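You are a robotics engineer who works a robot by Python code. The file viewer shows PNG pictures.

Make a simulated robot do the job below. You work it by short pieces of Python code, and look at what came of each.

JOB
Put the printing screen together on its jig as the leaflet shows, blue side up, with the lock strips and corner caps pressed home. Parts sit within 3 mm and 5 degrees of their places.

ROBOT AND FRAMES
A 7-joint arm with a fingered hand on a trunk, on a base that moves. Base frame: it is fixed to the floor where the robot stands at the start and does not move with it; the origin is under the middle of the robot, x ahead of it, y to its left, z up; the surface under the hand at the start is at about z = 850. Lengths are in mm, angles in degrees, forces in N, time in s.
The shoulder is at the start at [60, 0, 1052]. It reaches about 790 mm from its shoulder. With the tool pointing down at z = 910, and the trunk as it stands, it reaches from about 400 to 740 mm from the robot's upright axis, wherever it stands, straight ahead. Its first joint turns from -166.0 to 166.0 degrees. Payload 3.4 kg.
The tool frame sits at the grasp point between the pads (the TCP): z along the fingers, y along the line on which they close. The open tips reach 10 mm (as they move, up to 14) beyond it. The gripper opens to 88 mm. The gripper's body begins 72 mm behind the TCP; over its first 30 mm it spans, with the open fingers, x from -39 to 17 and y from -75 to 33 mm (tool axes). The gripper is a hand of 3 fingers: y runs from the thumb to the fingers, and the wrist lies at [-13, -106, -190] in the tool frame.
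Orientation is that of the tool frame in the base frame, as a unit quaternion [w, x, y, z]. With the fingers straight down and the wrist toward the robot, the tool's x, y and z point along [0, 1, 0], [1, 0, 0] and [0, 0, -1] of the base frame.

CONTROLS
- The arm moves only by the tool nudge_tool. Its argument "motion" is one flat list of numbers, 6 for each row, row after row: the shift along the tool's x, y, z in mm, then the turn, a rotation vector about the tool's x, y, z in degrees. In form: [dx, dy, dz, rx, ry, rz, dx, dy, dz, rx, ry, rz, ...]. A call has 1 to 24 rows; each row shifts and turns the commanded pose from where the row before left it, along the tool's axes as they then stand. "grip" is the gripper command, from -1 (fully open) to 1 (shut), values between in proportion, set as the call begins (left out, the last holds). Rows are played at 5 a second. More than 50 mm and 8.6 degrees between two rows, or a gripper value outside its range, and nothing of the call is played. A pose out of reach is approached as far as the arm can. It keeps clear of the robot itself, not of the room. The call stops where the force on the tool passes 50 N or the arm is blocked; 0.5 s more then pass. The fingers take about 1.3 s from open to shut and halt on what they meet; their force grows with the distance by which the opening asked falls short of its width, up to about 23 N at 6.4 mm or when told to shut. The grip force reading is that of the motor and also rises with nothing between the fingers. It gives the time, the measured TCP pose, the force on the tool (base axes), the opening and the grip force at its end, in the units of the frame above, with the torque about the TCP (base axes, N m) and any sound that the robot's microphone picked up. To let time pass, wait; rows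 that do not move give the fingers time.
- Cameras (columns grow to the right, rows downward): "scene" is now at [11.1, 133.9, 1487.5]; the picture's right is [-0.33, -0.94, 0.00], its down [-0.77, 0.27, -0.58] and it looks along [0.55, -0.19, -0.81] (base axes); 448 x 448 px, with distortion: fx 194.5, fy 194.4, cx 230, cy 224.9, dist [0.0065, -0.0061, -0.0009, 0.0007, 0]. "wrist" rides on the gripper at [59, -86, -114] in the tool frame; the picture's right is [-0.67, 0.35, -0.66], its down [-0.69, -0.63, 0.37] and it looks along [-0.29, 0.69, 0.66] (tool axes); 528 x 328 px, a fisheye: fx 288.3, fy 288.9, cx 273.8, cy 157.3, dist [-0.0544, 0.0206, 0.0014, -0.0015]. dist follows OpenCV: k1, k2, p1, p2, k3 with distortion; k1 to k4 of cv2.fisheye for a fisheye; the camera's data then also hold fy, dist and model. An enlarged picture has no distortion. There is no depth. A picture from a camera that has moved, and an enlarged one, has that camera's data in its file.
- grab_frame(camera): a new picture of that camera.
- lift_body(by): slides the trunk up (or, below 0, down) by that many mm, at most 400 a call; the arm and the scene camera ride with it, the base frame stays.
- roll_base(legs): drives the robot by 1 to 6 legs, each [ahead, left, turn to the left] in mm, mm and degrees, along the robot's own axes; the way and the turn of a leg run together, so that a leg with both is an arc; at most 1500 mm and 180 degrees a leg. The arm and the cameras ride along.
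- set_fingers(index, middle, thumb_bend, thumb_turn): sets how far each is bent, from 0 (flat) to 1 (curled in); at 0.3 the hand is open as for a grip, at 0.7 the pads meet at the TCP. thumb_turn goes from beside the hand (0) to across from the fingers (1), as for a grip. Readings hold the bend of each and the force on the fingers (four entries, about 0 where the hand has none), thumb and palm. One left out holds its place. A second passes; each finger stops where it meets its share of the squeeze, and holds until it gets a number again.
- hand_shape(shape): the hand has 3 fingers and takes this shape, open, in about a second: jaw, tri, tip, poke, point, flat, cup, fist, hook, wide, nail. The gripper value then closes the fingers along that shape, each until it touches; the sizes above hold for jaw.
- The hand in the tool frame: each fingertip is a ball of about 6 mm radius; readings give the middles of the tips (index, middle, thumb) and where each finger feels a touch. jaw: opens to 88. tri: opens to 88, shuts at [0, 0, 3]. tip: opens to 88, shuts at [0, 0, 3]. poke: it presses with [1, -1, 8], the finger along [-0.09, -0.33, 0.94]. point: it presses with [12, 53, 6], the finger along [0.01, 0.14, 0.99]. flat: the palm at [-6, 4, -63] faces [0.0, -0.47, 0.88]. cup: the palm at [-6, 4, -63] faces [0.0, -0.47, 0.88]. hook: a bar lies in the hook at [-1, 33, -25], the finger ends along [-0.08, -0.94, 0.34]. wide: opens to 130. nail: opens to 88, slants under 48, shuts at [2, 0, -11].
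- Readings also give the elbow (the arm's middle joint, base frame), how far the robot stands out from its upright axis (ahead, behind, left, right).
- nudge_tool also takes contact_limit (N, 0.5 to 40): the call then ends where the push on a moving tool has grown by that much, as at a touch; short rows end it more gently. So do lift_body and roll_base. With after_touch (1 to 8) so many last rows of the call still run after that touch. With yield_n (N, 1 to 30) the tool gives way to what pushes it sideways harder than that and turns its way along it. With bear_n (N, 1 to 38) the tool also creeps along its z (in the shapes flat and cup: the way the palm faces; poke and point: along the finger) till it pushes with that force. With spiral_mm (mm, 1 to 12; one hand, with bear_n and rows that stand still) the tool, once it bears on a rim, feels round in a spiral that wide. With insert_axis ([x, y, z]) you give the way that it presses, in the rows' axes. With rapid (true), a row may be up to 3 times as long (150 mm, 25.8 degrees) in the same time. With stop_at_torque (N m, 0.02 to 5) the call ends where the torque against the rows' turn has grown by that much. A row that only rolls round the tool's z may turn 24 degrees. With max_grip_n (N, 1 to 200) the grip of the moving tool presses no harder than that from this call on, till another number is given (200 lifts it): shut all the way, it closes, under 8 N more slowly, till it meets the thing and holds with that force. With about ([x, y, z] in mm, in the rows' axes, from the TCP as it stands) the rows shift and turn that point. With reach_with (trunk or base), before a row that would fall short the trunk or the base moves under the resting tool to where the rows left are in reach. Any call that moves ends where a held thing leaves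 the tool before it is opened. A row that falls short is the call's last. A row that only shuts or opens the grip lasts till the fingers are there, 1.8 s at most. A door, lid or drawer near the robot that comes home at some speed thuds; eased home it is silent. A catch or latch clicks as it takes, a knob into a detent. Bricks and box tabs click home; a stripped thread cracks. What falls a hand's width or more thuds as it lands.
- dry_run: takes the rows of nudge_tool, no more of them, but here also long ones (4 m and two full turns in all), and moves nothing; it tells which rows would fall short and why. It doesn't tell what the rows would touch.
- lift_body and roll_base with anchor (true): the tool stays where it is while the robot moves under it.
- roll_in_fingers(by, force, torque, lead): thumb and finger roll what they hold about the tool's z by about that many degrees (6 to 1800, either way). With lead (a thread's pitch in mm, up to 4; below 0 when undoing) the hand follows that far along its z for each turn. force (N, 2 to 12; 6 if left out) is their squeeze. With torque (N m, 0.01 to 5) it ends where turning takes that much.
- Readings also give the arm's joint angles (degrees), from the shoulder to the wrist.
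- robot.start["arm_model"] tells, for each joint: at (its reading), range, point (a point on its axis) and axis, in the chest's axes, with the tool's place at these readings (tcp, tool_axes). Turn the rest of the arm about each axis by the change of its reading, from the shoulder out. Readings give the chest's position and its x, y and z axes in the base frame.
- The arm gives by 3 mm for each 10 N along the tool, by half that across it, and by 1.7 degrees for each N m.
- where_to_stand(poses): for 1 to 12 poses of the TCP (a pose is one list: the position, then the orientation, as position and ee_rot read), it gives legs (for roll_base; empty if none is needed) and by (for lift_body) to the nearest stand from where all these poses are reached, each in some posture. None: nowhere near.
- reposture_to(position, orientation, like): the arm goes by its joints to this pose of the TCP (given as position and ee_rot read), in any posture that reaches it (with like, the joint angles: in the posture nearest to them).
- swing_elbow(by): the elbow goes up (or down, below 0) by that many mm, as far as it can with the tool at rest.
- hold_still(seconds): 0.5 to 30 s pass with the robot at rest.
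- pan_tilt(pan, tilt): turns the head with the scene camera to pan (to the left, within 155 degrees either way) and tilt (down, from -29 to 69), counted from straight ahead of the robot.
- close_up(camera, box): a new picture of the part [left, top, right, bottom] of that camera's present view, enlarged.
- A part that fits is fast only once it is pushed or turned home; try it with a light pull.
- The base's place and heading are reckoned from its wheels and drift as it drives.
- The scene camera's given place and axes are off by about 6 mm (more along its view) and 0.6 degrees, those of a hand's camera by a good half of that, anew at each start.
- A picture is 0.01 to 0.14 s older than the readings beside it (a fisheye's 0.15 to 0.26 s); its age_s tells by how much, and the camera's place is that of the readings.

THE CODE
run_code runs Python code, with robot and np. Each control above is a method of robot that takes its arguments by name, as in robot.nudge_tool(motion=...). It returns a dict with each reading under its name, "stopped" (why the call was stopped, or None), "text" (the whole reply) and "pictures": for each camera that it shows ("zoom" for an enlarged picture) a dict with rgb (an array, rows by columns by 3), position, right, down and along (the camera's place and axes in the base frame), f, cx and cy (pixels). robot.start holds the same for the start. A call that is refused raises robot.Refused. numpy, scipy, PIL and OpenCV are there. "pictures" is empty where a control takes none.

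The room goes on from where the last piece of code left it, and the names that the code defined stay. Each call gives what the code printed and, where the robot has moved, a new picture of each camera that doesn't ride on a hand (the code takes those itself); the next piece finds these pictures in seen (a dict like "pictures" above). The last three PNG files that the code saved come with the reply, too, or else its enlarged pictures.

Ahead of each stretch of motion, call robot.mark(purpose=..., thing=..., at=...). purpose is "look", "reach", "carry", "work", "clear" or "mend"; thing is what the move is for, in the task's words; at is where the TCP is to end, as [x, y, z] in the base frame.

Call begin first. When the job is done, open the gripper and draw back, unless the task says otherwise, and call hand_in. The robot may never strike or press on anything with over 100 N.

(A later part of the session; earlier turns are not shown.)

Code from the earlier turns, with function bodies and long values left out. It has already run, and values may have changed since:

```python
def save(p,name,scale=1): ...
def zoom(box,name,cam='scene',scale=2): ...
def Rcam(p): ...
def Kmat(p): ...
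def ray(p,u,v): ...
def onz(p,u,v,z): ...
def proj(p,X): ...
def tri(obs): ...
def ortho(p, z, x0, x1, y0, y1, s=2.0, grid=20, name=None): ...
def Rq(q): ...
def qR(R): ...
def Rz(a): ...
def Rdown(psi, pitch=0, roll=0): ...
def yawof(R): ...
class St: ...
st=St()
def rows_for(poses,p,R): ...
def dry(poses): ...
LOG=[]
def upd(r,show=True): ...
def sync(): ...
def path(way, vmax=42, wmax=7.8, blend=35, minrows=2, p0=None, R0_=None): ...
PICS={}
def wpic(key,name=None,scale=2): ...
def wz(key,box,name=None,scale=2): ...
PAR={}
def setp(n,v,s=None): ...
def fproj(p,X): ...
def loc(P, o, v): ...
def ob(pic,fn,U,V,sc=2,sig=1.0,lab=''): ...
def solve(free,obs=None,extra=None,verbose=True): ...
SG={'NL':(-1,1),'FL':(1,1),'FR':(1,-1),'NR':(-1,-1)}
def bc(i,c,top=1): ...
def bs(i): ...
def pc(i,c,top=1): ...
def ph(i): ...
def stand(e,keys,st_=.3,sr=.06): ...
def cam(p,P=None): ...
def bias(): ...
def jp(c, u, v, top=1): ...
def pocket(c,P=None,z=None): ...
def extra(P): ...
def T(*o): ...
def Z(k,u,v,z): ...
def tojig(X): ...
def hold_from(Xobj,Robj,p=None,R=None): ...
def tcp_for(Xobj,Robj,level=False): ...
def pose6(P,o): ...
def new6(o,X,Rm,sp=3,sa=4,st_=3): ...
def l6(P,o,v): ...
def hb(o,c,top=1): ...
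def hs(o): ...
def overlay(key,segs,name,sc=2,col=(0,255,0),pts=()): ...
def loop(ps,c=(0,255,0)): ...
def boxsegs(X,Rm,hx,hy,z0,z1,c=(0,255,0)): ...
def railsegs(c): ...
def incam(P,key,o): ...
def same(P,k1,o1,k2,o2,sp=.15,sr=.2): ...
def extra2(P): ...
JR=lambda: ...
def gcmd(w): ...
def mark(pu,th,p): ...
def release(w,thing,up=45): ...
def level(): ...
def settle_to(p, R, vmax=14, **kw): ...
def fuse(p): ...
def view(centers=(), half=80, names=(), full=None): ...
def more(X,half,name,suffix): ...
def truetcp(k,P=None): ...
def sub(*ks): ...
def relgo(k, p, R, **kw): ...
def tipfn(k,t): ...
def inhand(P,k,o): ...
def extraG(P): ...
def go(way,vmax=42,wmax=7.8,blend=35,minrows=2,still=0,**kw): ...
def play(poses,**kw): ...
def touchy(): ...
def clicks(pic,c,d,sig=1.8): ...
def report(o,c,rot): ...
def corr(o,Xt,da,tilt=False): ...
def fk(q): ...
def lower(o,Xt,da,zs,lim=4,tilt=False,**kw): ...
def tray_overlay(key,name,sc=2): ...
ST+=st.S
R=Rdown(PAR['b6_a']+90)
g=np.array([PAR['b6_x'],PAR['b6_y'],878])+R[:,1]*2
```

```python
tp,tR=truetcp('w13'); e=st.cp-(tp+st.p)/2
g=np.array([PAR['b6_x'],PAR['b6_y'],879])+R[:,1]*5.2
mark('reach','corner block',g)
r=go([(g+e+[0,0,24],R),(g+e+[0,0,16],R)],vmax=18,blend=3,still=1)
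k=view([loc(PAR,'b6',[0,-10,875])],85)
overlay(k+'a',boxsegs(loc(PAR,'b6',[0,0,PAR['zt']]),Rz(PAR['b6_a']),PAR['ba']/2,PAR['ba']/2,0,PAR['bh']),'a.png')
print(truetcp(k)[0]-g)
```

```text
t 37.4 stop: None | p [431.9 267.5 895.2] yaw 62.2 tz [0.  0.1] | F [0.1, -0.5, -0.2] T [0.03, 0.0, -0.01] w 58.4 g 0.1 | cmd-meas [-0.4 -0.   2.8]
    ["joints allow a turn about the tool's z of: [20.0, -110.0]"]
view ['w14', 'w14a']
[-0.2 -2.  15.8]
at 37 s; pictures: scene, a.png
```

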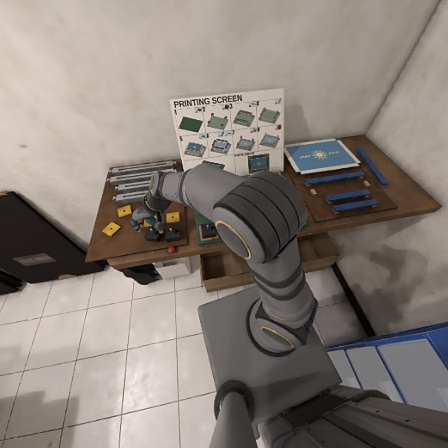

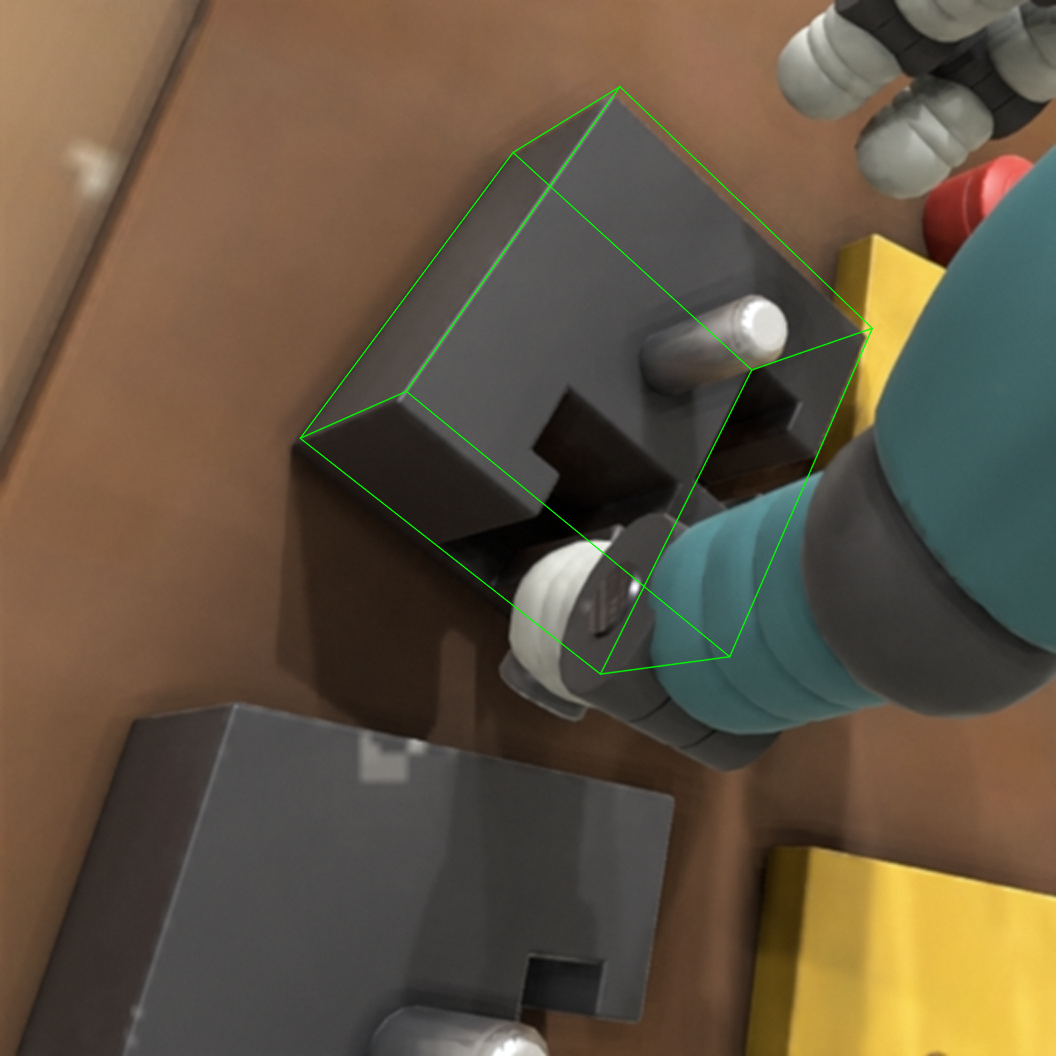

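```python
st.e0=st.cp-st.p
r=play([(st.cp+[0,.3,-z],st.cR) for z in (4,8,12,16)],contact_limit=4)
assert not r['stopped']
r=play([(st.cp,st.cR)],grip=1,max_grip_n=18)
assert 30<r['gripper_width']<42
ty=touchy();print(ty,r['finger forces'])
hold_from(st.p+st.R@np.array([0,ty,21]),Rz(yawof(st.R)-90))
p,R=tcp_for(pocket('FR')+[0,0,12],Rz(PAR['j_a']+180),True);print(p,yawof(R))
mark('carry','corner block',p)
e=np.array([0,-.5,2.5])
way=[(st.cp+[0,0,95],st.cR),((st.cp+p)/2+[0,0,100],Rdown(-18)),(p+e+[0,0,60],R),(p+e,R)]
ps=path(way,blend=25);print(len(ps));t=dry(way);print(t[:300]);assert t.startswith('every')
go(way,blend=25,still=1)
print(st.last['joint angles'])
k=view([pocket('FR')+[0,0,12]],78,['a.png'],full='b.png')
```

```text
t 38.8 stop: None | p [430.9 267.6 878.7] yaw 62.2 tz [0. 0.] | F [1.1, 0.1, -0.2] T [-0.01, 0.02, 0.0] w 58.4 g 0.0 | cmd-meas [0.6 0.2 3.3]
    ["joints allow a turn about the tool's z of: [20.0, -120.0]"]
t 40.4 stop: None | p [431.1 267.7 878.7] yaw 62.2 tz [0. 0.] | F [0.4, -0.3, 0.5] T [0.0, 0.01, 0.03] w 33.6 g 18.3 | cmd-meas [0.4 0.1 3.3]
    ['mean force: [0.02, 0.23, 0.1]', 'touch: [[4.8, 18.0, 3.2], [-8.8, 18.3, 2.2], [-0.4, -25.1, 3.3]]', "joints allow a turn about the tool's z of: [20.0, -120.0]"]
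-3.4750000000000014 [8.2, 5.3, 0.0, 0.0, 20.1, 0.1]
[ 549.9 -241.5  900.9] -98.06040624455905
27
every row is in reach
fingertips at the last pose, as now bent (base frame): [[551.0, -264.0, 898.0], [537.0, -262.0, 898.0], [552.0, -218.0, 899.0]]
t 46.5 stop: None | p [ 545.1 -225.2  963.6] yaw -93.3 tz [-0.1  0.2] | F [0.1, 0.0, -1.1] T [0.03, 0.0, -0.02] w 28.9 g 17.5 | cmd-meas [ 1.1 -0.8  1.6]
    ['touch: [[4.8, 16.1, 3.3], [-9.2, 16.8, 3.3], [-2.9, -26.9, 4.0]]', "joints allow a turn about the tool's z of: [20.0, -150.0]"]
t 47.6 stop: None | p [ 549.  -241.9  900.4] yaw -98.0 tz [-0.1  0.1] | F [0.1, 0.0, -0.2] T [0.02, 0.0, -0.02] w 28.9 g 17.8 | cmd-meas [ 0.9 -0.1  3. ]
    ['touch: [[4.9, 16.1, 2.5], [-8.8, 16.8, 3.5], [-0.7, -27.6, 4.3]]', "joints allow a turn about the tool's z of: [20.0, -150.0]"]
[-5.5, 48.2, -37.7, 63.8, -9.8, 66.8, 81.5]
view ['w15', 'w15a']
at 48 s; pictures: scene, b.png, a.png
```

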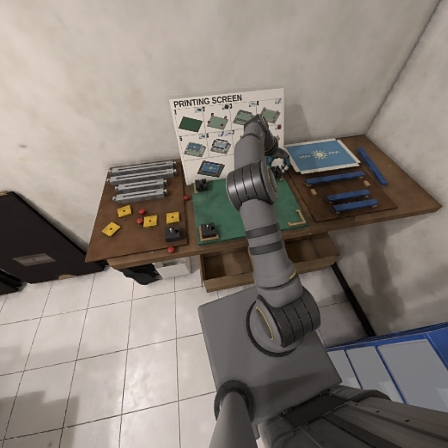

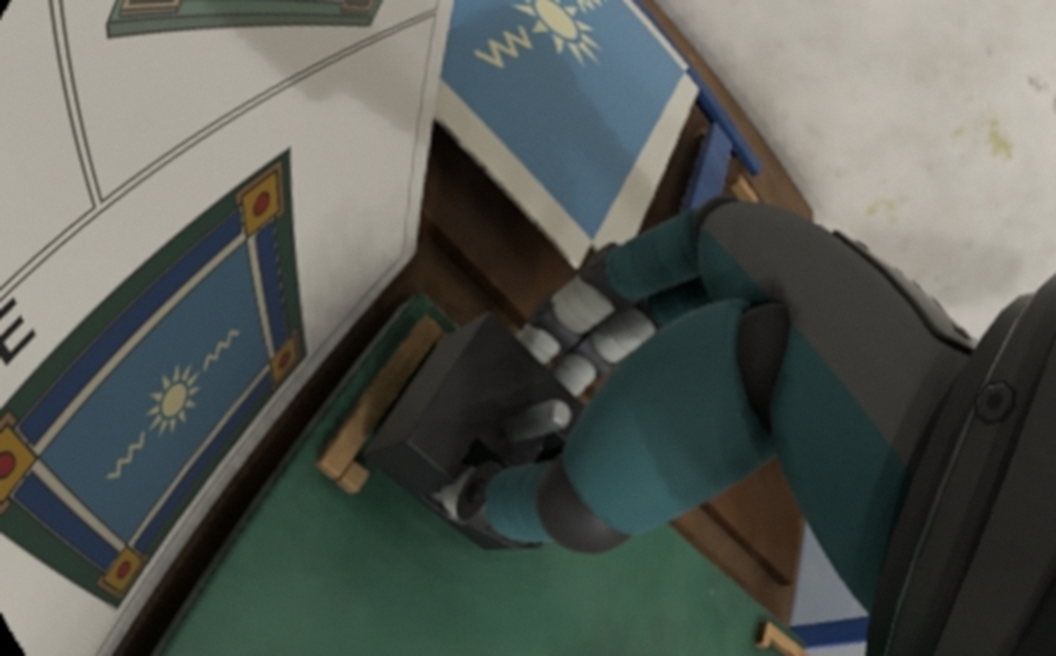

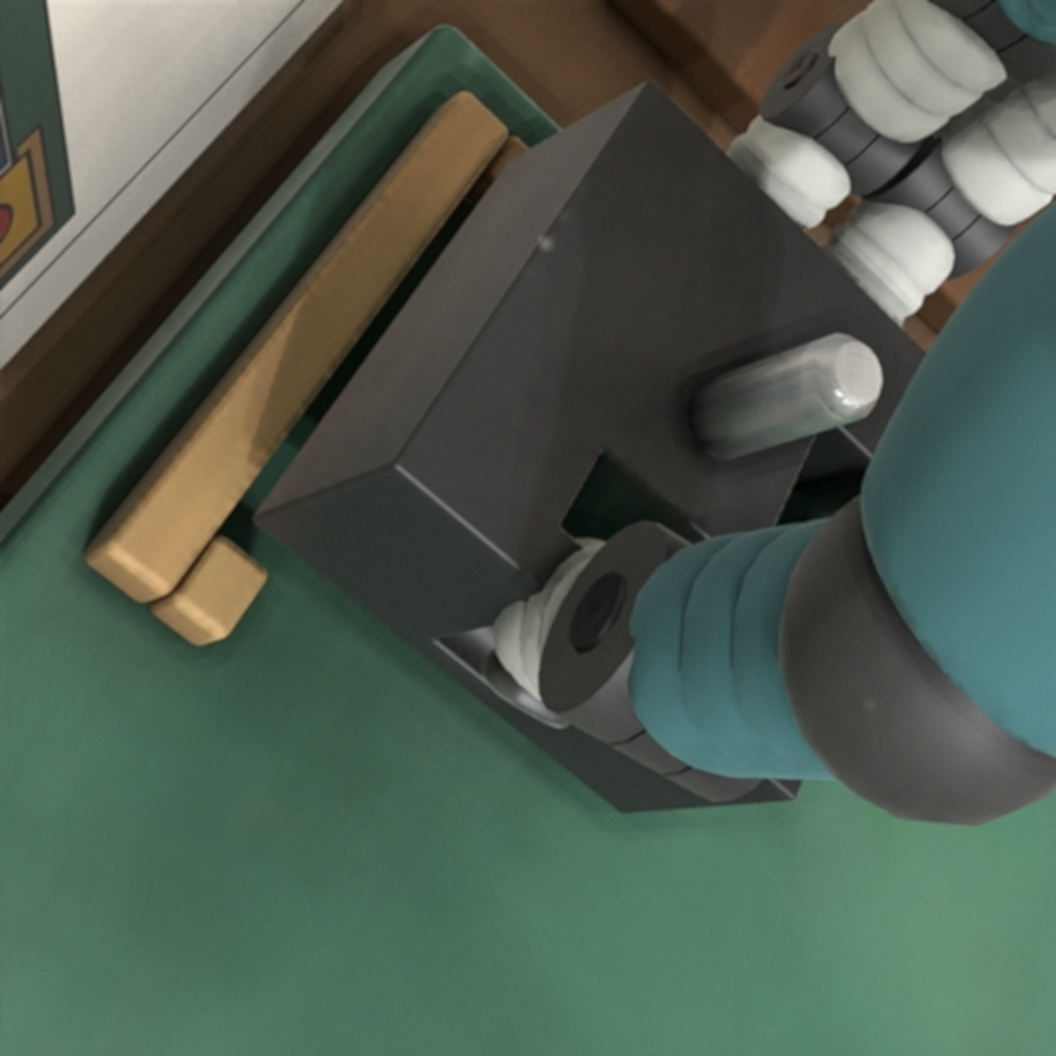

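```python
clicks('w15a','FR',{'OO':(467,89),'Oe':(108,548),'Ie':(168,590),'Ne':(223,636),'Ni':(268,574),'Ii':(220,534),'IO':(512,132)})
ob('w15a',jp('FR','O','e',0),84,556,sig=1.8)
H8=new6('h8',st.p+st.R@st.hp,st.R@st.hR,st_=1.5)
ob('w15a',hb('h8','NR'),396,466);ob('w15a',hb('h8','NL'),647,80);ob('w15a',hb('h8','NR',0),254,517);ob('w15a',hb('h8','FR',0),622,812);ob('w15a',hb('h8','FR'),795,799);ob('w15a',hs('h8'),859,372)
ty=touchy();ST+=st.S
s=solve(st.S+H8,sub('w15'),extra=lambda P:[(inhand(P,'w15','h8')[0][1]-ty)/1.])
d,da=report('h8','FR',180)
X,Rm=pose6(PAR,'h8')
overlay('w15a',boxsegs(X,Rm,PAR['ba']/2,PAR['ba']/2,0,PAR['bh'])+railsegs('FR'),'b.png')
more([295,70],85,'a.png','b')
```

```text
e15_dx=0.08(0.18), e15_dy=-0.43(0.21), e15_dz=0.12(0.46), e15_rx=0.01(0.10), e15_ry=0.00(0.10), e15_rz=-0.01(0.09), h8_x=551.67(0.27), h8_y=-237.06(0.27), h8_z=879.95(0.55), h8_a=172.77(0.24), h8_u=0.88(0.32), h8_v=0.70(0.30)
rms 0.65 []
offset (jig axes) [1.09, 1.14, 12.04] dyaw 0.83 tilt 0.88 0.70 in hand [ 1.5 -5.7 20.2]
at 48 s; pictures: b.png, a.png
```

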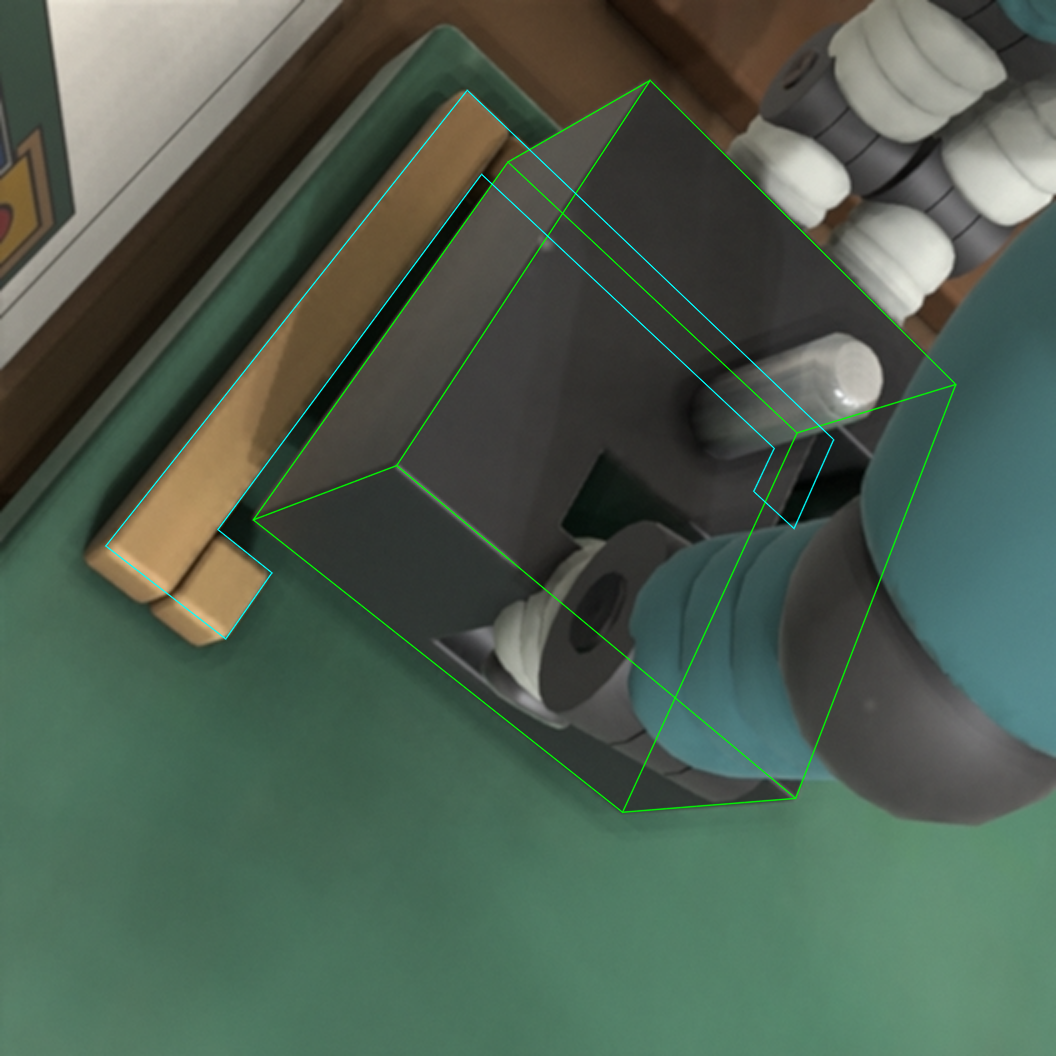

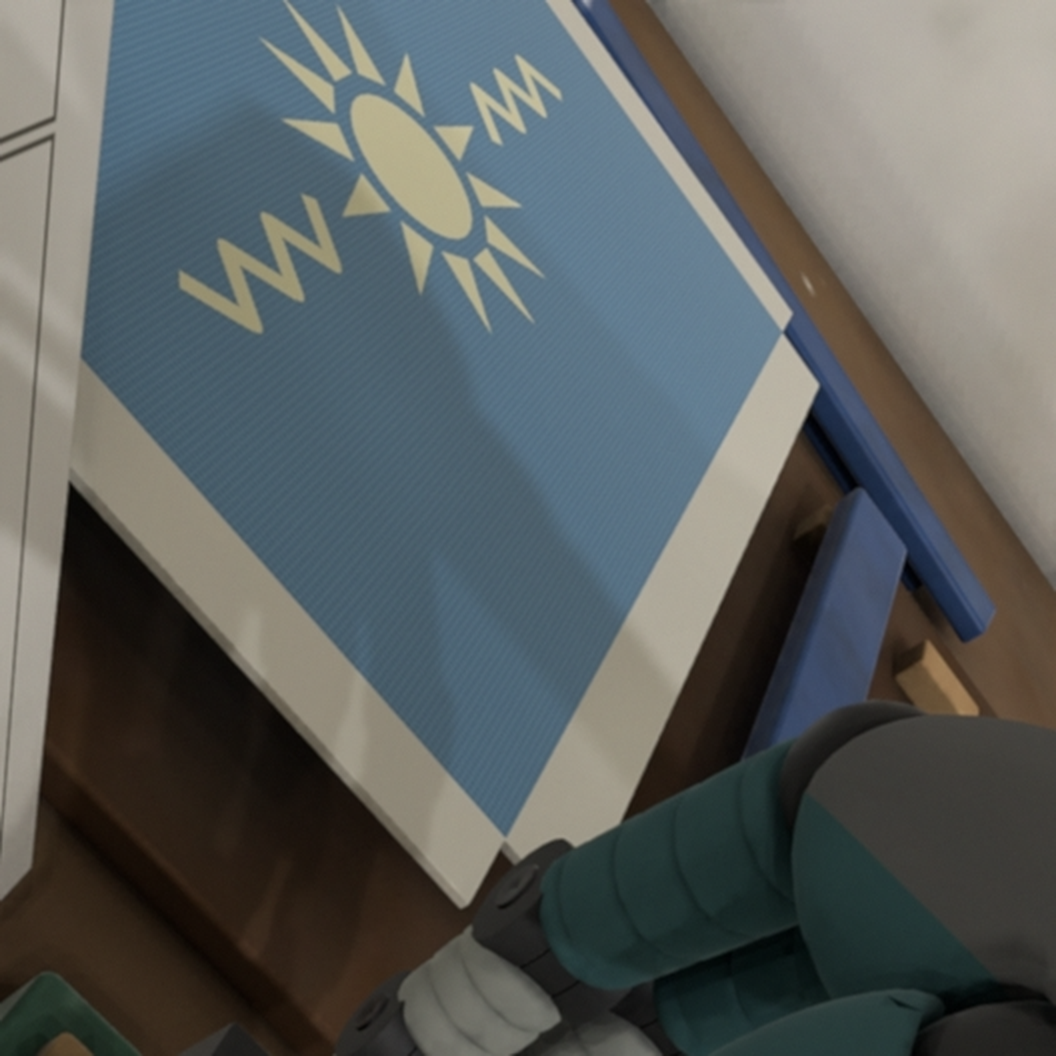

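```python
for nm,o in {'blue NL':[('w15b',505,836),('w4b',426,513),('M2',199,577)],'blue NR':[('w15b',783,331),('w4b',578,268),('M2',793,486)],'hem left near':[('w15b',466,903),('w4b',407,538),('M2',158,584)],'hem near right':[('w15b',820,384),('w4b',607,318),('M2',816,516)],'hem right near':[('w15b',793,315),('M2',832,481)]}.items():
    X_,e_=T(*o);print(nm,X_,np.round(e_,1),'jig',tojig(X_))
lower('h8',pocket('FR'),da,[10,8,6,4,2,0,-2])
k=view([pocket('FR')+[0,0,10]],78,['a.png'])
```

```text
blue NL [ 531.7 -345.4  880.3] [0.6 0.5 0.2] jig [ 106.6 -258.9  880.3]
blue NR [ 496.5 -597.3  880.4] [0.6 0.6 0.1] jig [ 107.1 -513.3  880.4]
hem left near [ 534.2 -328.6  879.4] [0.6 0.6 0.3] jig [ 106.7 -241.9  879.4]
hem near right [ 479.  -594.9  879.9] [1.  0.8 0.2] jig [  89.5 -513.3  879.9]
hem right near [ 493.3 -613.6  880.6] [0. 0.] jig [ 106.2 -529.8  880.6]
t 49.7 stop: stopped in row 7: the force on the tool changed by as much as was asked; the commanded pose now lies on the row's line, as far along as the tool got | p [ 548.2 -243.   890.8] yaw -99.1 tz [-0.1  0. ] | F [0.0, -0.6, 1.3] T [0.01, 0.02, 0.01] w 28.9 g 18.2 | cmd-meas [0.4 0.1 3.3]
    ['touch: [[5.0, 16.9, 2.9], [-9.1, 17.9, 2.9], [-0.5, -27.1, 3.7]]', "joints allow a turn about the tool's z of: [30.0, -160.0]", "stopped in row 7: the force on the tool changed by as much as was asked; the commanded pose now lies on the row's line, as far along as the tool got"]
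height over goal by reading 2.7
view ['w16', 'w16a']
at 50 s; pictures: scene, a.png
```

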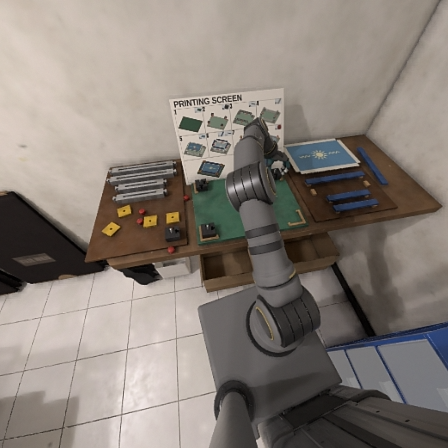

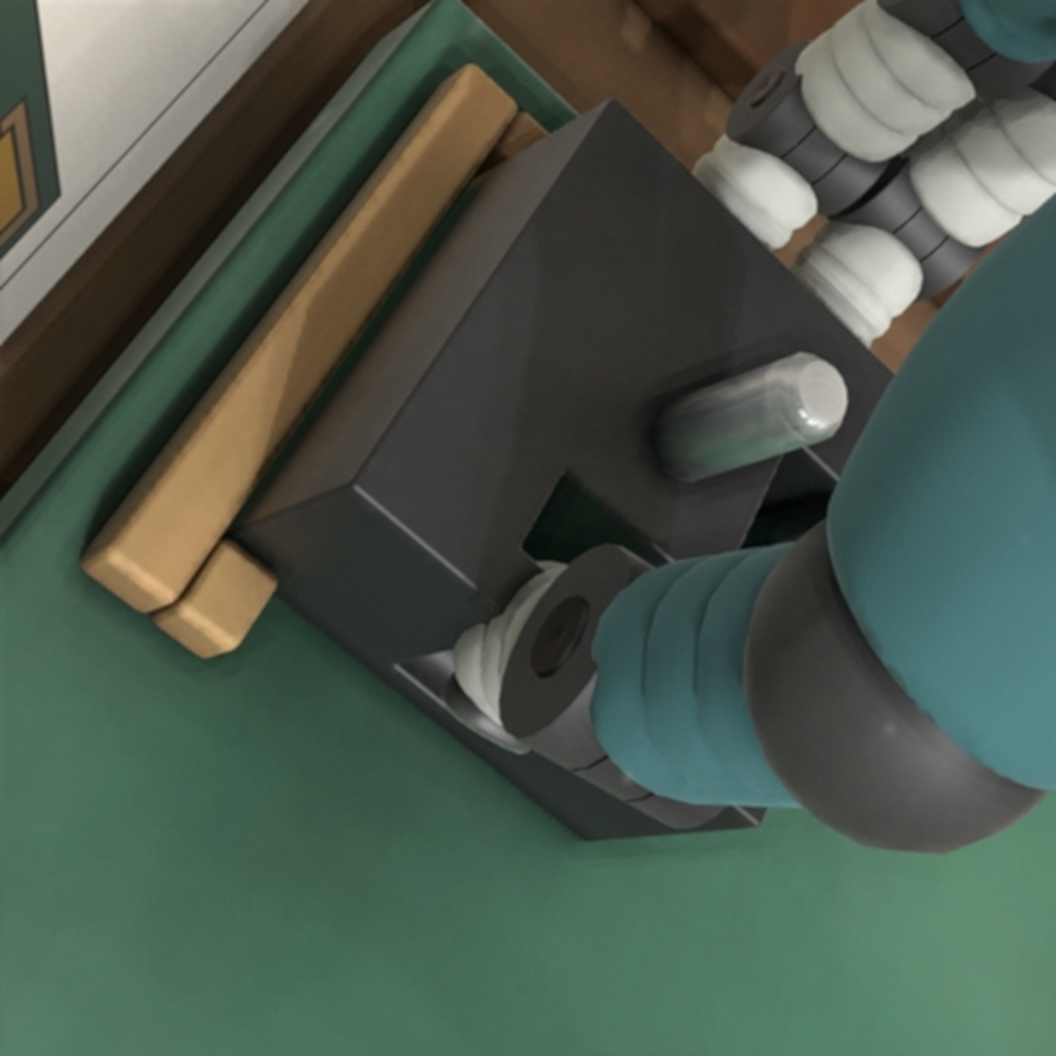

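```python
clicks('w16a','FR',{'OO':(472,60),'Oe':(104,559),'Ie':(168,604),'Ne':(229,648),'Ni':(278,581),'Ii':(227,537),'IO':(520,107)})
H9=new6('h9',*pose6(PAR,'h8'),sp=12,st_=1.5)
ob('w16a',hb('h9','NR'),353,485);ob('w16a',hb('h9','NL'),611,98);ob('w16a',hb('h9','FR',0),588,840);ob('w16a',hb('h9','FR'),762,826);ob('w16a',hs('h9'),822,392)
ST+=st.S
s=solve(st.S+H9,sub('w16'),extra=lambda P:same(P,'w15a','h8','w16a','h9',.4,1))
d,da=report('h9','FR',180);assert abs(d[2])<1.5
release(58,'corner block')
R=Rdown(PAR['b1_a']-90); g=np.array([PAR['b1_x'],PAR['b1_y'],878.5])+R[:,0]*1.8+R[:,1]*3
e=st.cp-(st.p+truetcp('w16')[0])/2; print(e)
way=[(st.cp+[0,0,70],level()),(g+e+[0,0,85],R),(g+e+[0,0,30],R)]
t=dry(way+[(g+e,R)]);print(t[:300]);assert t.startswith('every')
mark('reach','corner block',g)
go(way,blend=25,still=1,vmax=46)
k=view([loc(PAR,'b1',[0,0,875])],80)
overlay(k+'a',boxsegs(loc(PAR,'b1',[0,0,PAR['zt']]),Rz(PAR['b1_a']),PAR['ba']/2,PAR['ba']/2,0,PAR['bh']),'a.png')
print(truetcp(k)[0]-g)
```

```text
e16_dx=0.27(0.21), e16_dy=0.17(0.25), e16_dz=-0.98(0.55), e16_rx=0.03(0.10), e16_ry=0.00(0.10), e16_rz=-0.01(0.10), h9_x=550.48(0.29), h9_y=-237.56(0.30), h9_z=868.79(0.60), h9_a=171.57(0.24), h9_u=0.86(0.31), h9_v=0.06(0.29)
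rms 0.77 []
offset (jig axes) [-0.02, 0.47, 0.87] dyaw -0.37 tilt 0.86 0.06 in hand [ 1.5 -5.7 20.1]
t 51.5 stop: None | p [ 548.3 -242.6  890.4] yaw -99.1 tz [-0.1 -0.1] | F [0.5, -0.8, 0.0] T [0.01, -0.02, 0.0] w 56.7 g 0.1 | cmd-meas [ 0.3 -0.3  3.7]
    ['mean force: [0.03, -1.54, 0.48]', "joints allow a turn about the tool's z of: [30.0, -160.0]"]
[ 0.4 -0.1  4.4]
every row is in reach
fingertips at the last pose, as now bent (base frame): [[411.0, 168.0, 876.0], [397.0, 170.0, 876.0], [416.0, 237.0, 876.0]]
t 55.4 stop: None | p [411.4 203.3 908.5] yaw -98.0 tz [-0.1 -0.3] | F [-0.1, -0.1, 0.2] T [0.01, -0.01, 0.0] w 54.4 g 0.1 | cmd-meas [-0.9 -2.4  4.4]
    ["joints allow a turn about the tool's z of: [60.0, -110.0]"]
view ['w17', 'w17a']
[ 1.   1.4 29.3]
at 55 s; pictures: scene, a.png
```

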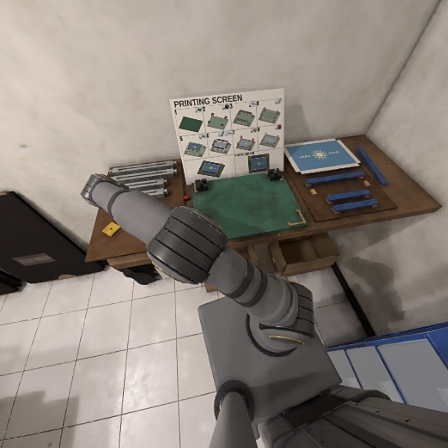

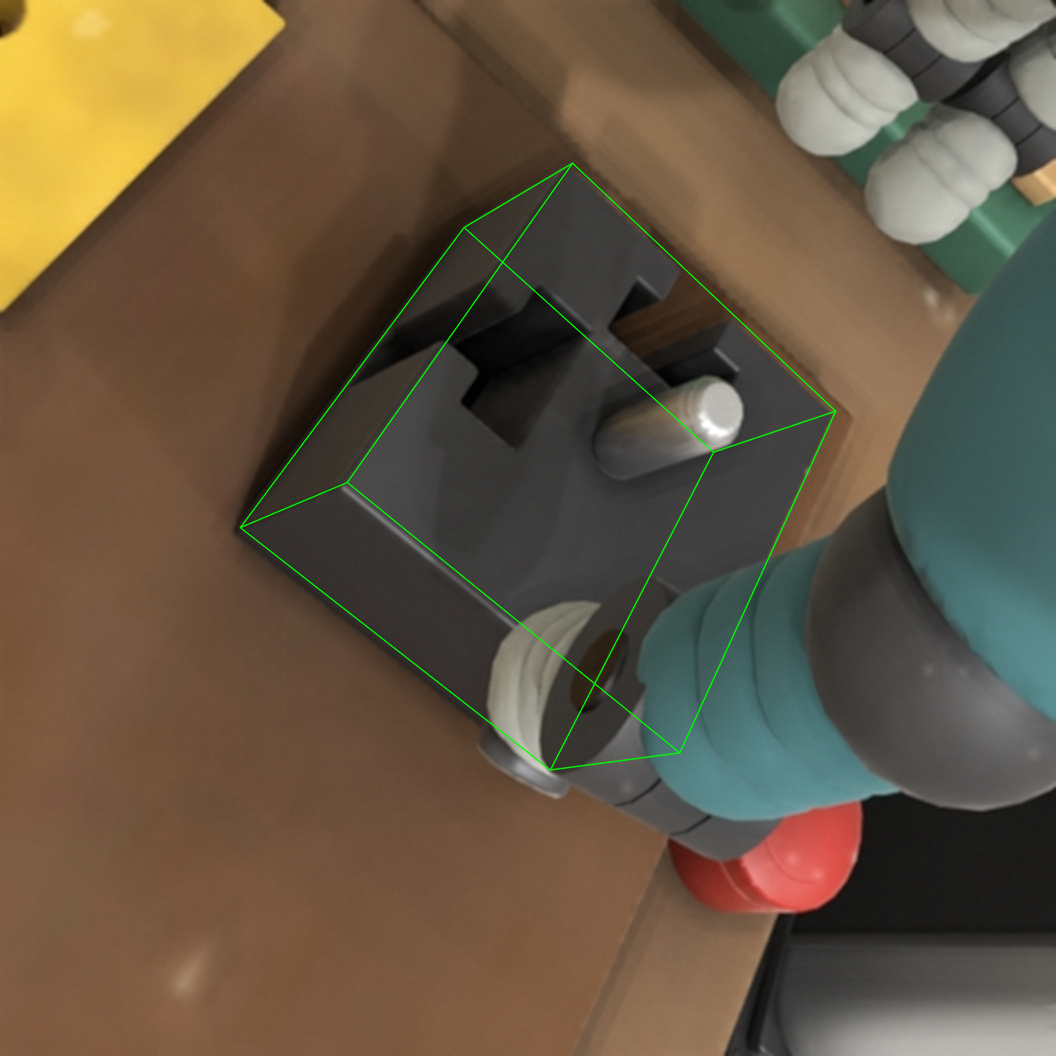

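```python
def rebase(): st.cp=truetcp(st.k)[0].copy()
rebase()
go([(g+[0,.8,0],st.cR)],vmax=16)
r=play([(st.cp,st.cR)],grip=1,max_grip_n=18)
assert 30<r['gripper_width']<42
ty=touchy();print(ty,r['finger forces'])
hold_from(st.p+st.R@np.array([-1.8,ty,20.4]),Rz(yawof(st.R)+90-.5))
p,R=tcp_for(pocket('NR')+[0,0,12],Rz(PAR['j_a']+90),True);print(p,yawof(R))
mark('carry','corner block',p)
way=[(st.cp+[0,0,85],st.cR),(np.array([440,0,975]),Rdown(-53)),(p+[0,0,60],R),(p,R)]
ps=path(way,blend=25,vmax=46,wmax=8.2);print(len(ps));t=dry(ps[:22]+[(p-[0,0,14],R)]);print(t[:300]);assert t.startswith('every')
go(way,blend=25,still=1,vmax=46,wmax=8.2)
print(st.last['joint angles'])
k=view([pocket('NR')+[0,0,12]],78,['a.png'],full='b.png')
```

```text
t 56.5 stop: None | p [409.2 201.5 880. ] yaw -98.0 tz [-0.2 -0.2] | F [-0.2, 0.7, -0.6] T [0.01, 0.02, 0.01] w 54.4 g 0.1 | cmd-meas [ 0.9  0.3 -1.5]
    ["joints allow a turn about the tool's z of: [60.0, -110.0]"]
t 58.0 stop: None | p [409.2 201.4 880.2] yaw -98.0 tz [-0.1 -0.3] | F [0.3, 0.2, -0.1] T [0.02, 0.02, 0.03] w 36.7 g 17.8 | cmd-meas [ 0.9  0.4 -1.7]
    ['mean force: [-0.1, -0.02, 0.13]', 'touch: [[5.4, 21.1, 3.4], [-8.5, 21.4, 3.1], [0.3, -22.8, 1.8]]', "joints allow a turn about the tool's z of: [60.0, -110.0]"]
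-0.7750000000000004 [10.7, 6.1, 0.0, 0.0, 16.8, 0.0]
[ 333.3 -205.5  900.3] -7.560406244559024
17
every row is in reach
fingertips at the last pose, as now bent (base frame): [[356.0, -205.0, 885.0], [355.0, -219.0, 885.0], [306.0, -203.0, 886.0]]
t 62.4 stop: None | p [ 331.1 -207.1  902.6] yaw -8.0 tz [-0.1 -0.1] | F [-0.4, -0.4, -0.3] T [-0.05, 0.0, -0.02] w 35.4 g 18.1 | cmd-meas [ 2.2  1.6 -2.3]
    ['touch: [[4.7, 21.7, 3.2], [-8.9, 21.0, 3.6], [0.3, -23.3, 2.8]]', "joints allow a turn about the tool's z of: [230.0, -180.0]"]
[-43.4, -64.9, -70.8, 134.9, -66.7, 48.7, 12.3]
view ['w18', 'w18a']
at 62 s; pictures: scene, b.png, a.png
```

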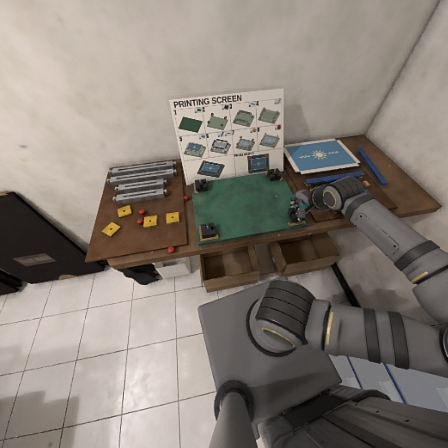

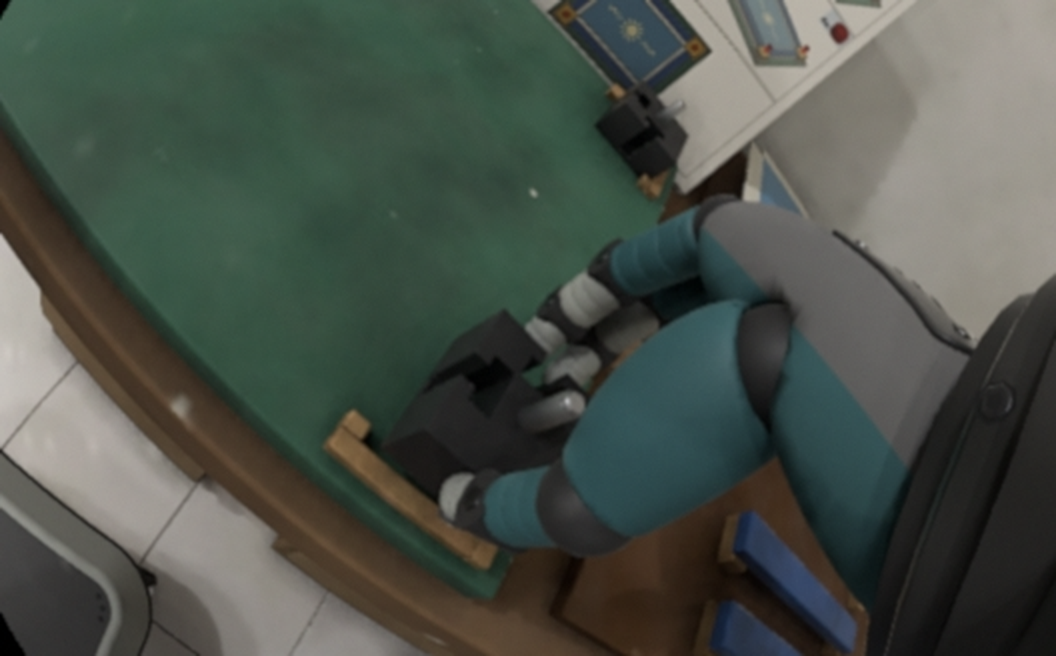

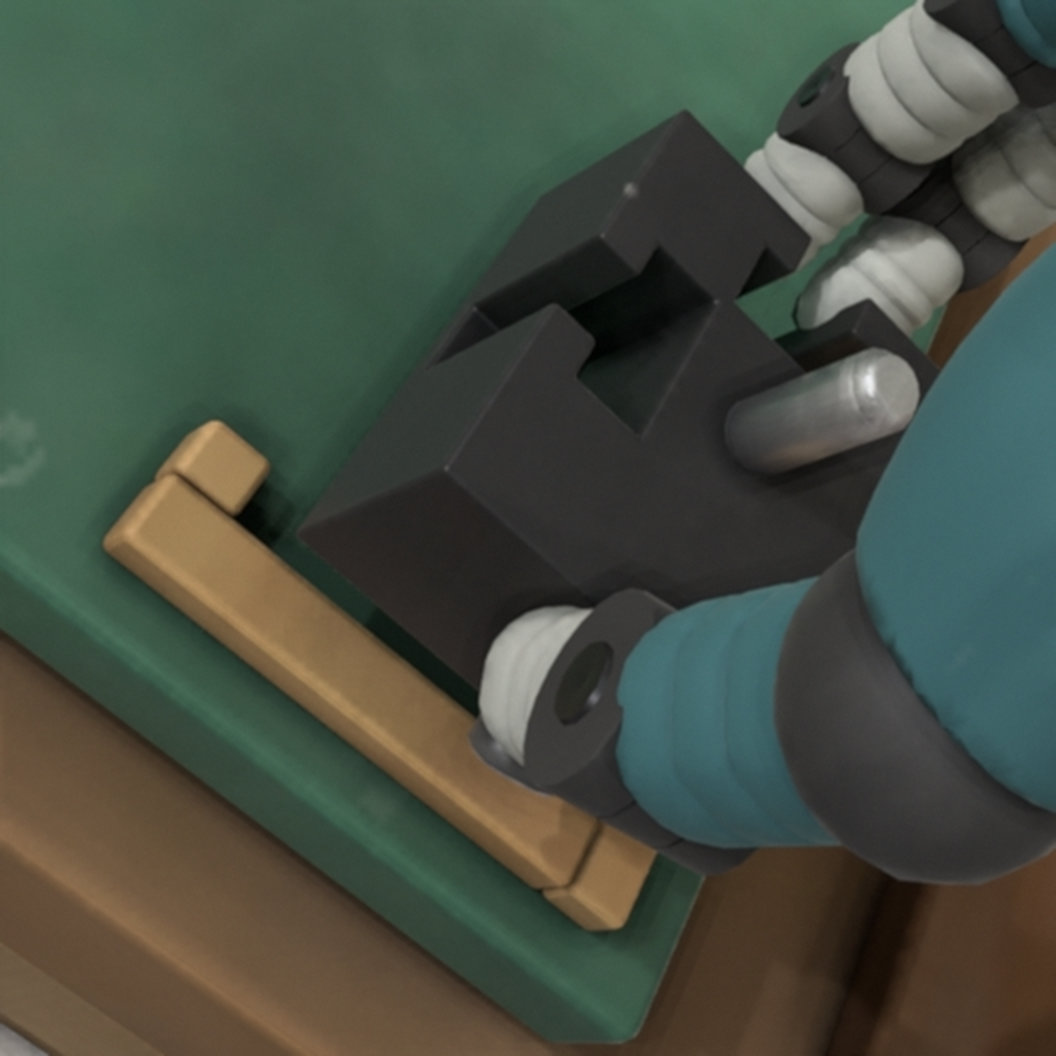

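```python
clicks('w18a','NR',{'Oe':(127,533),'Ne':(216,418),'Ni':(271,465),'Ii':(237,517),'OI':(569,888),'OO':(624,926)})
ob('w18a',jp('NR','O','e',0),101,543,sig=1.8)
H10=new6('h10',st.p+st.R@st.hp,st.R@st.hR,st_=1.5)
ob('w18a',hb('h10','FL'),447,468);ob('w18a',hb('h10','FR'),686,110);ob('w18a',hb('h10','FL',0),297,532);ob('w18a',hb('h10','FR',0),540,201);ob('w18a',hs('h10'),892,388)
ty=touchy();ST+=st.S
s=solve(st.S+H10,sub('w18'),extra=lambda P:[(inhand(P,'w18','h10')[0][1]-ty)/.7])
d,da=report('h10','NR',90)
lower('h10',pocket('NR'),da,[10,8,6,4,2,0,-2])
k=view([pocket('NR')+[0,0,10]],78,['a.png'])
PICS['t2']=dict(zoom([102,152,192,212],'b.png'),kind='s')
```

```text
e18_dx=-0.19(0.22), e18_dy=0.02(0.21), e18_dz=-0.89(0.53), e18_rx=0.01(0.10), e18_ry=-0.01(0.10), e18_rz=-0.00(0.09), h10_x=329.60(0.37), h10_y=-209.18(0.30), h10_z=880.58(0.67), h10_a=81.07(0.28), h10_u=0.72(0.31), h10_v=-0.23(0.35)
rms 0.67 []
offset (jig axes) [-2.41, -2.4, 12.66] dyaw -0.87 tilt 0.72 -0.23 in hand [-1.7 -1.2 21. ]
t 64.2 stop: stopped in row 7: the force on the tool changed by as much as was asked; the commanded pose now lies on the row's line, as far along as the tool got | p [ 333.5 -204.2  893.3] yaw -7.0 tz [ 0.1 -0.2] | F [0.6, 0.3, 2.4] T [-0.05, -0.05, 0.05] w 35.4 g 17.6 | cmd-meas [ 2.5  0.8 -1.3]
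    ['touch: [[4.9, 21.3, 3.5], [-8.7, 20.7, 4.2], [0.5, -23.1, 3.2]]', "joints allow a turn about the tool's z of: [240.0, -180.0]", "stopped in row 7: the force on the tool changed by as much as was asked; the commanded pose now lies on the row's line, as far along as the tool got"]
height over goal by reading 4.4
view ['w19', 'w19a']
at 64 s; pictures: scene, a.png, b.png
```

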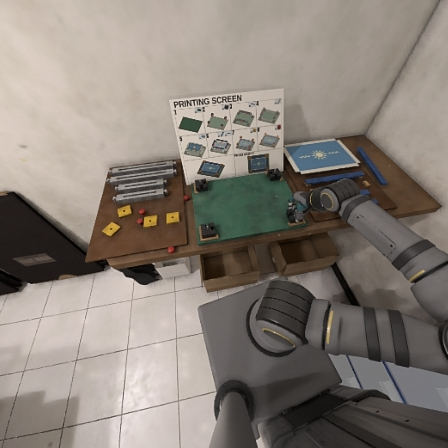

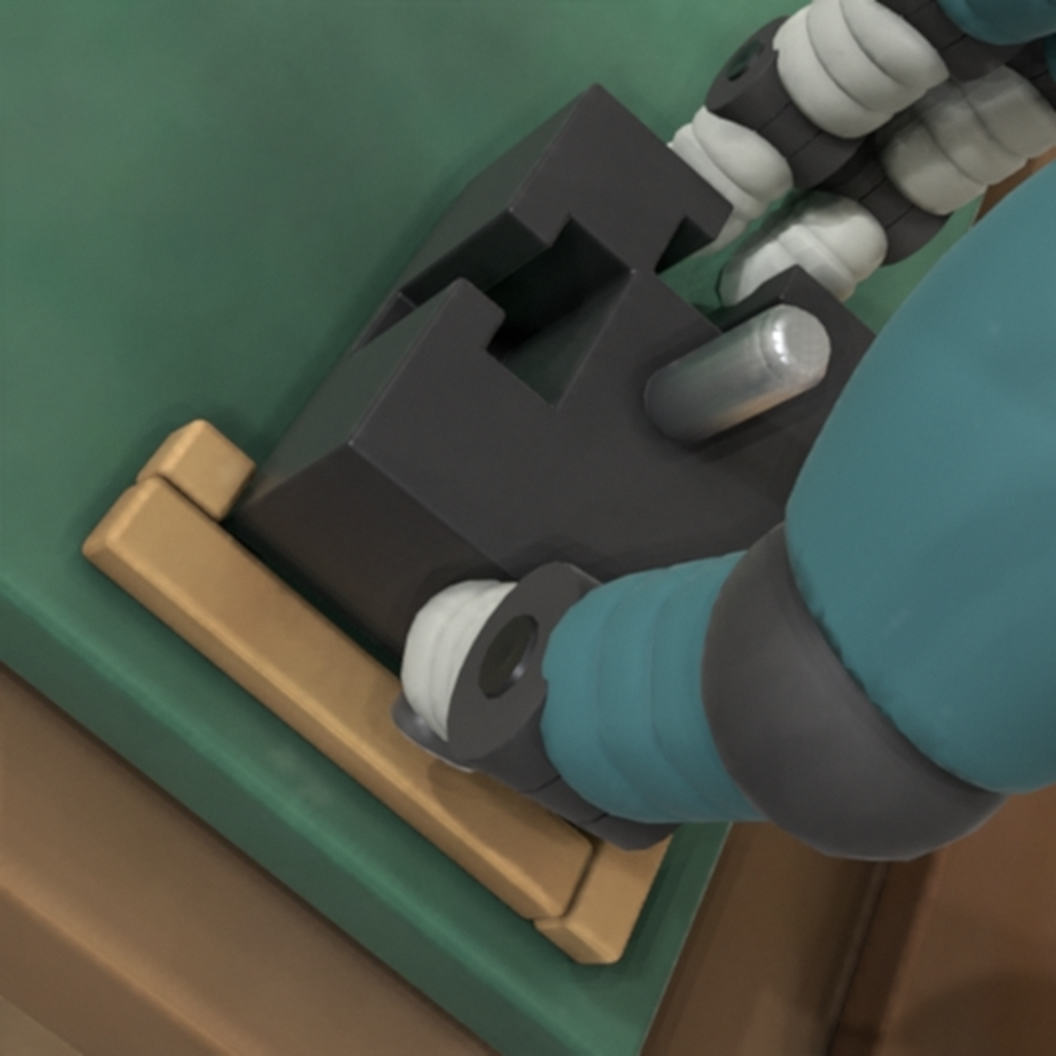

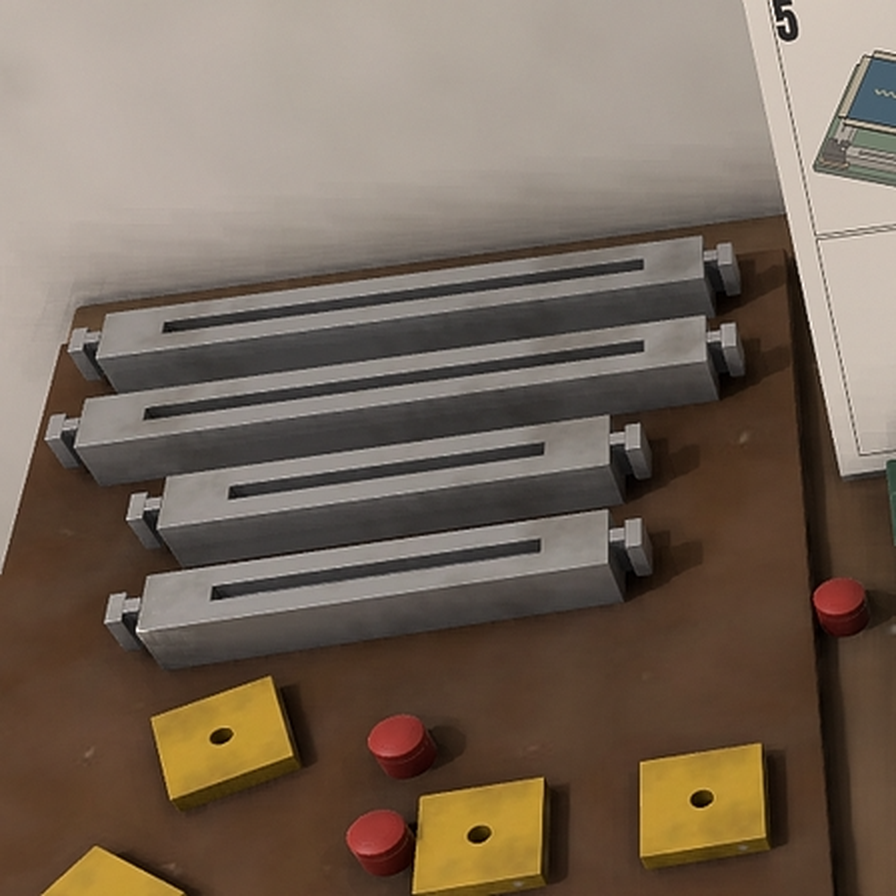

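```python
clicks('w19a','NR',{'Oe':(106,538),'Ne':(201,417),'Ni':(257,465),'Ii':(220,522),'OI':(563,919),'OO':(618,959)})
ob('w19a',jp('NR','O','e',0),80,548,sig=1.8)
H11=new6('h11',*pose6(PAR,'h10'),sp=12,st_=8)
ob('w19a',hb('h11','FL'),352,443);ob('w19a',hb('h11','FR'),596,83);ob('w19a',hb('h11','FR',0),466,188);ob('w19a',hs('h11'),805,342)
ob('w19a',lambda P:l6(P,'h11',[9.8,-7.9,P['bh']]),633,271);ob('w19a',lambda P:l6(P,'h11',[9.8,7.9,P['bh']]),555,405)
ST+=st.S;ty=touchy()
s=solve(st.S+H11,sub('w19'),extra=lambda P:[(inhand(P,'w19','h11')[0][1]-ty)/1.5])
d,da=report('h11','NR',90)
for c in SG: print(c, JR().T@(hb('h11',c,0)(PAR)-pocket('NR')))
X,Rm=pose6(PAR,'h11')
overlay('w19a',boxsegs(X,Rm,PAR['ba']/2,PAR['ba']/2,0,PAR['bh'])+railsegs('NR'),'b.png')
PICS['t3']=dict(zoom([280,197,312,229],'a.png'),kind='s')
```

```text
e19_dx=0.67(0.21), e19_dy=-0.17(0.21), e19_dz=-0.59(0.48), e19_rx=0.02(0.10), e19_ry=-0.02(0.10), e19_rz=-0.01(0.09), h11_x=332.21(0.53), h11_y=-206.67(0.38), h11_z=873.14(0.75), h11_a=82.31(0.29), h11_u=0.71(0.34), h11_v=5.05(0.42)
rms 0.65 []
offset (jig axes) [-0.18, 0.45, 5.23] dyaw 0.37 tilt 0.71 5.05 in hand [-2.4 -2.1 19.6]
NL [-21.8 -21.4   7.4]
FL [-22.1  22.    3.6]
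FR [21.4 22.3  3. ]
NR [ 21.7 -21.1   6.9]
at 64 s; pictures: b.png, a.png
```

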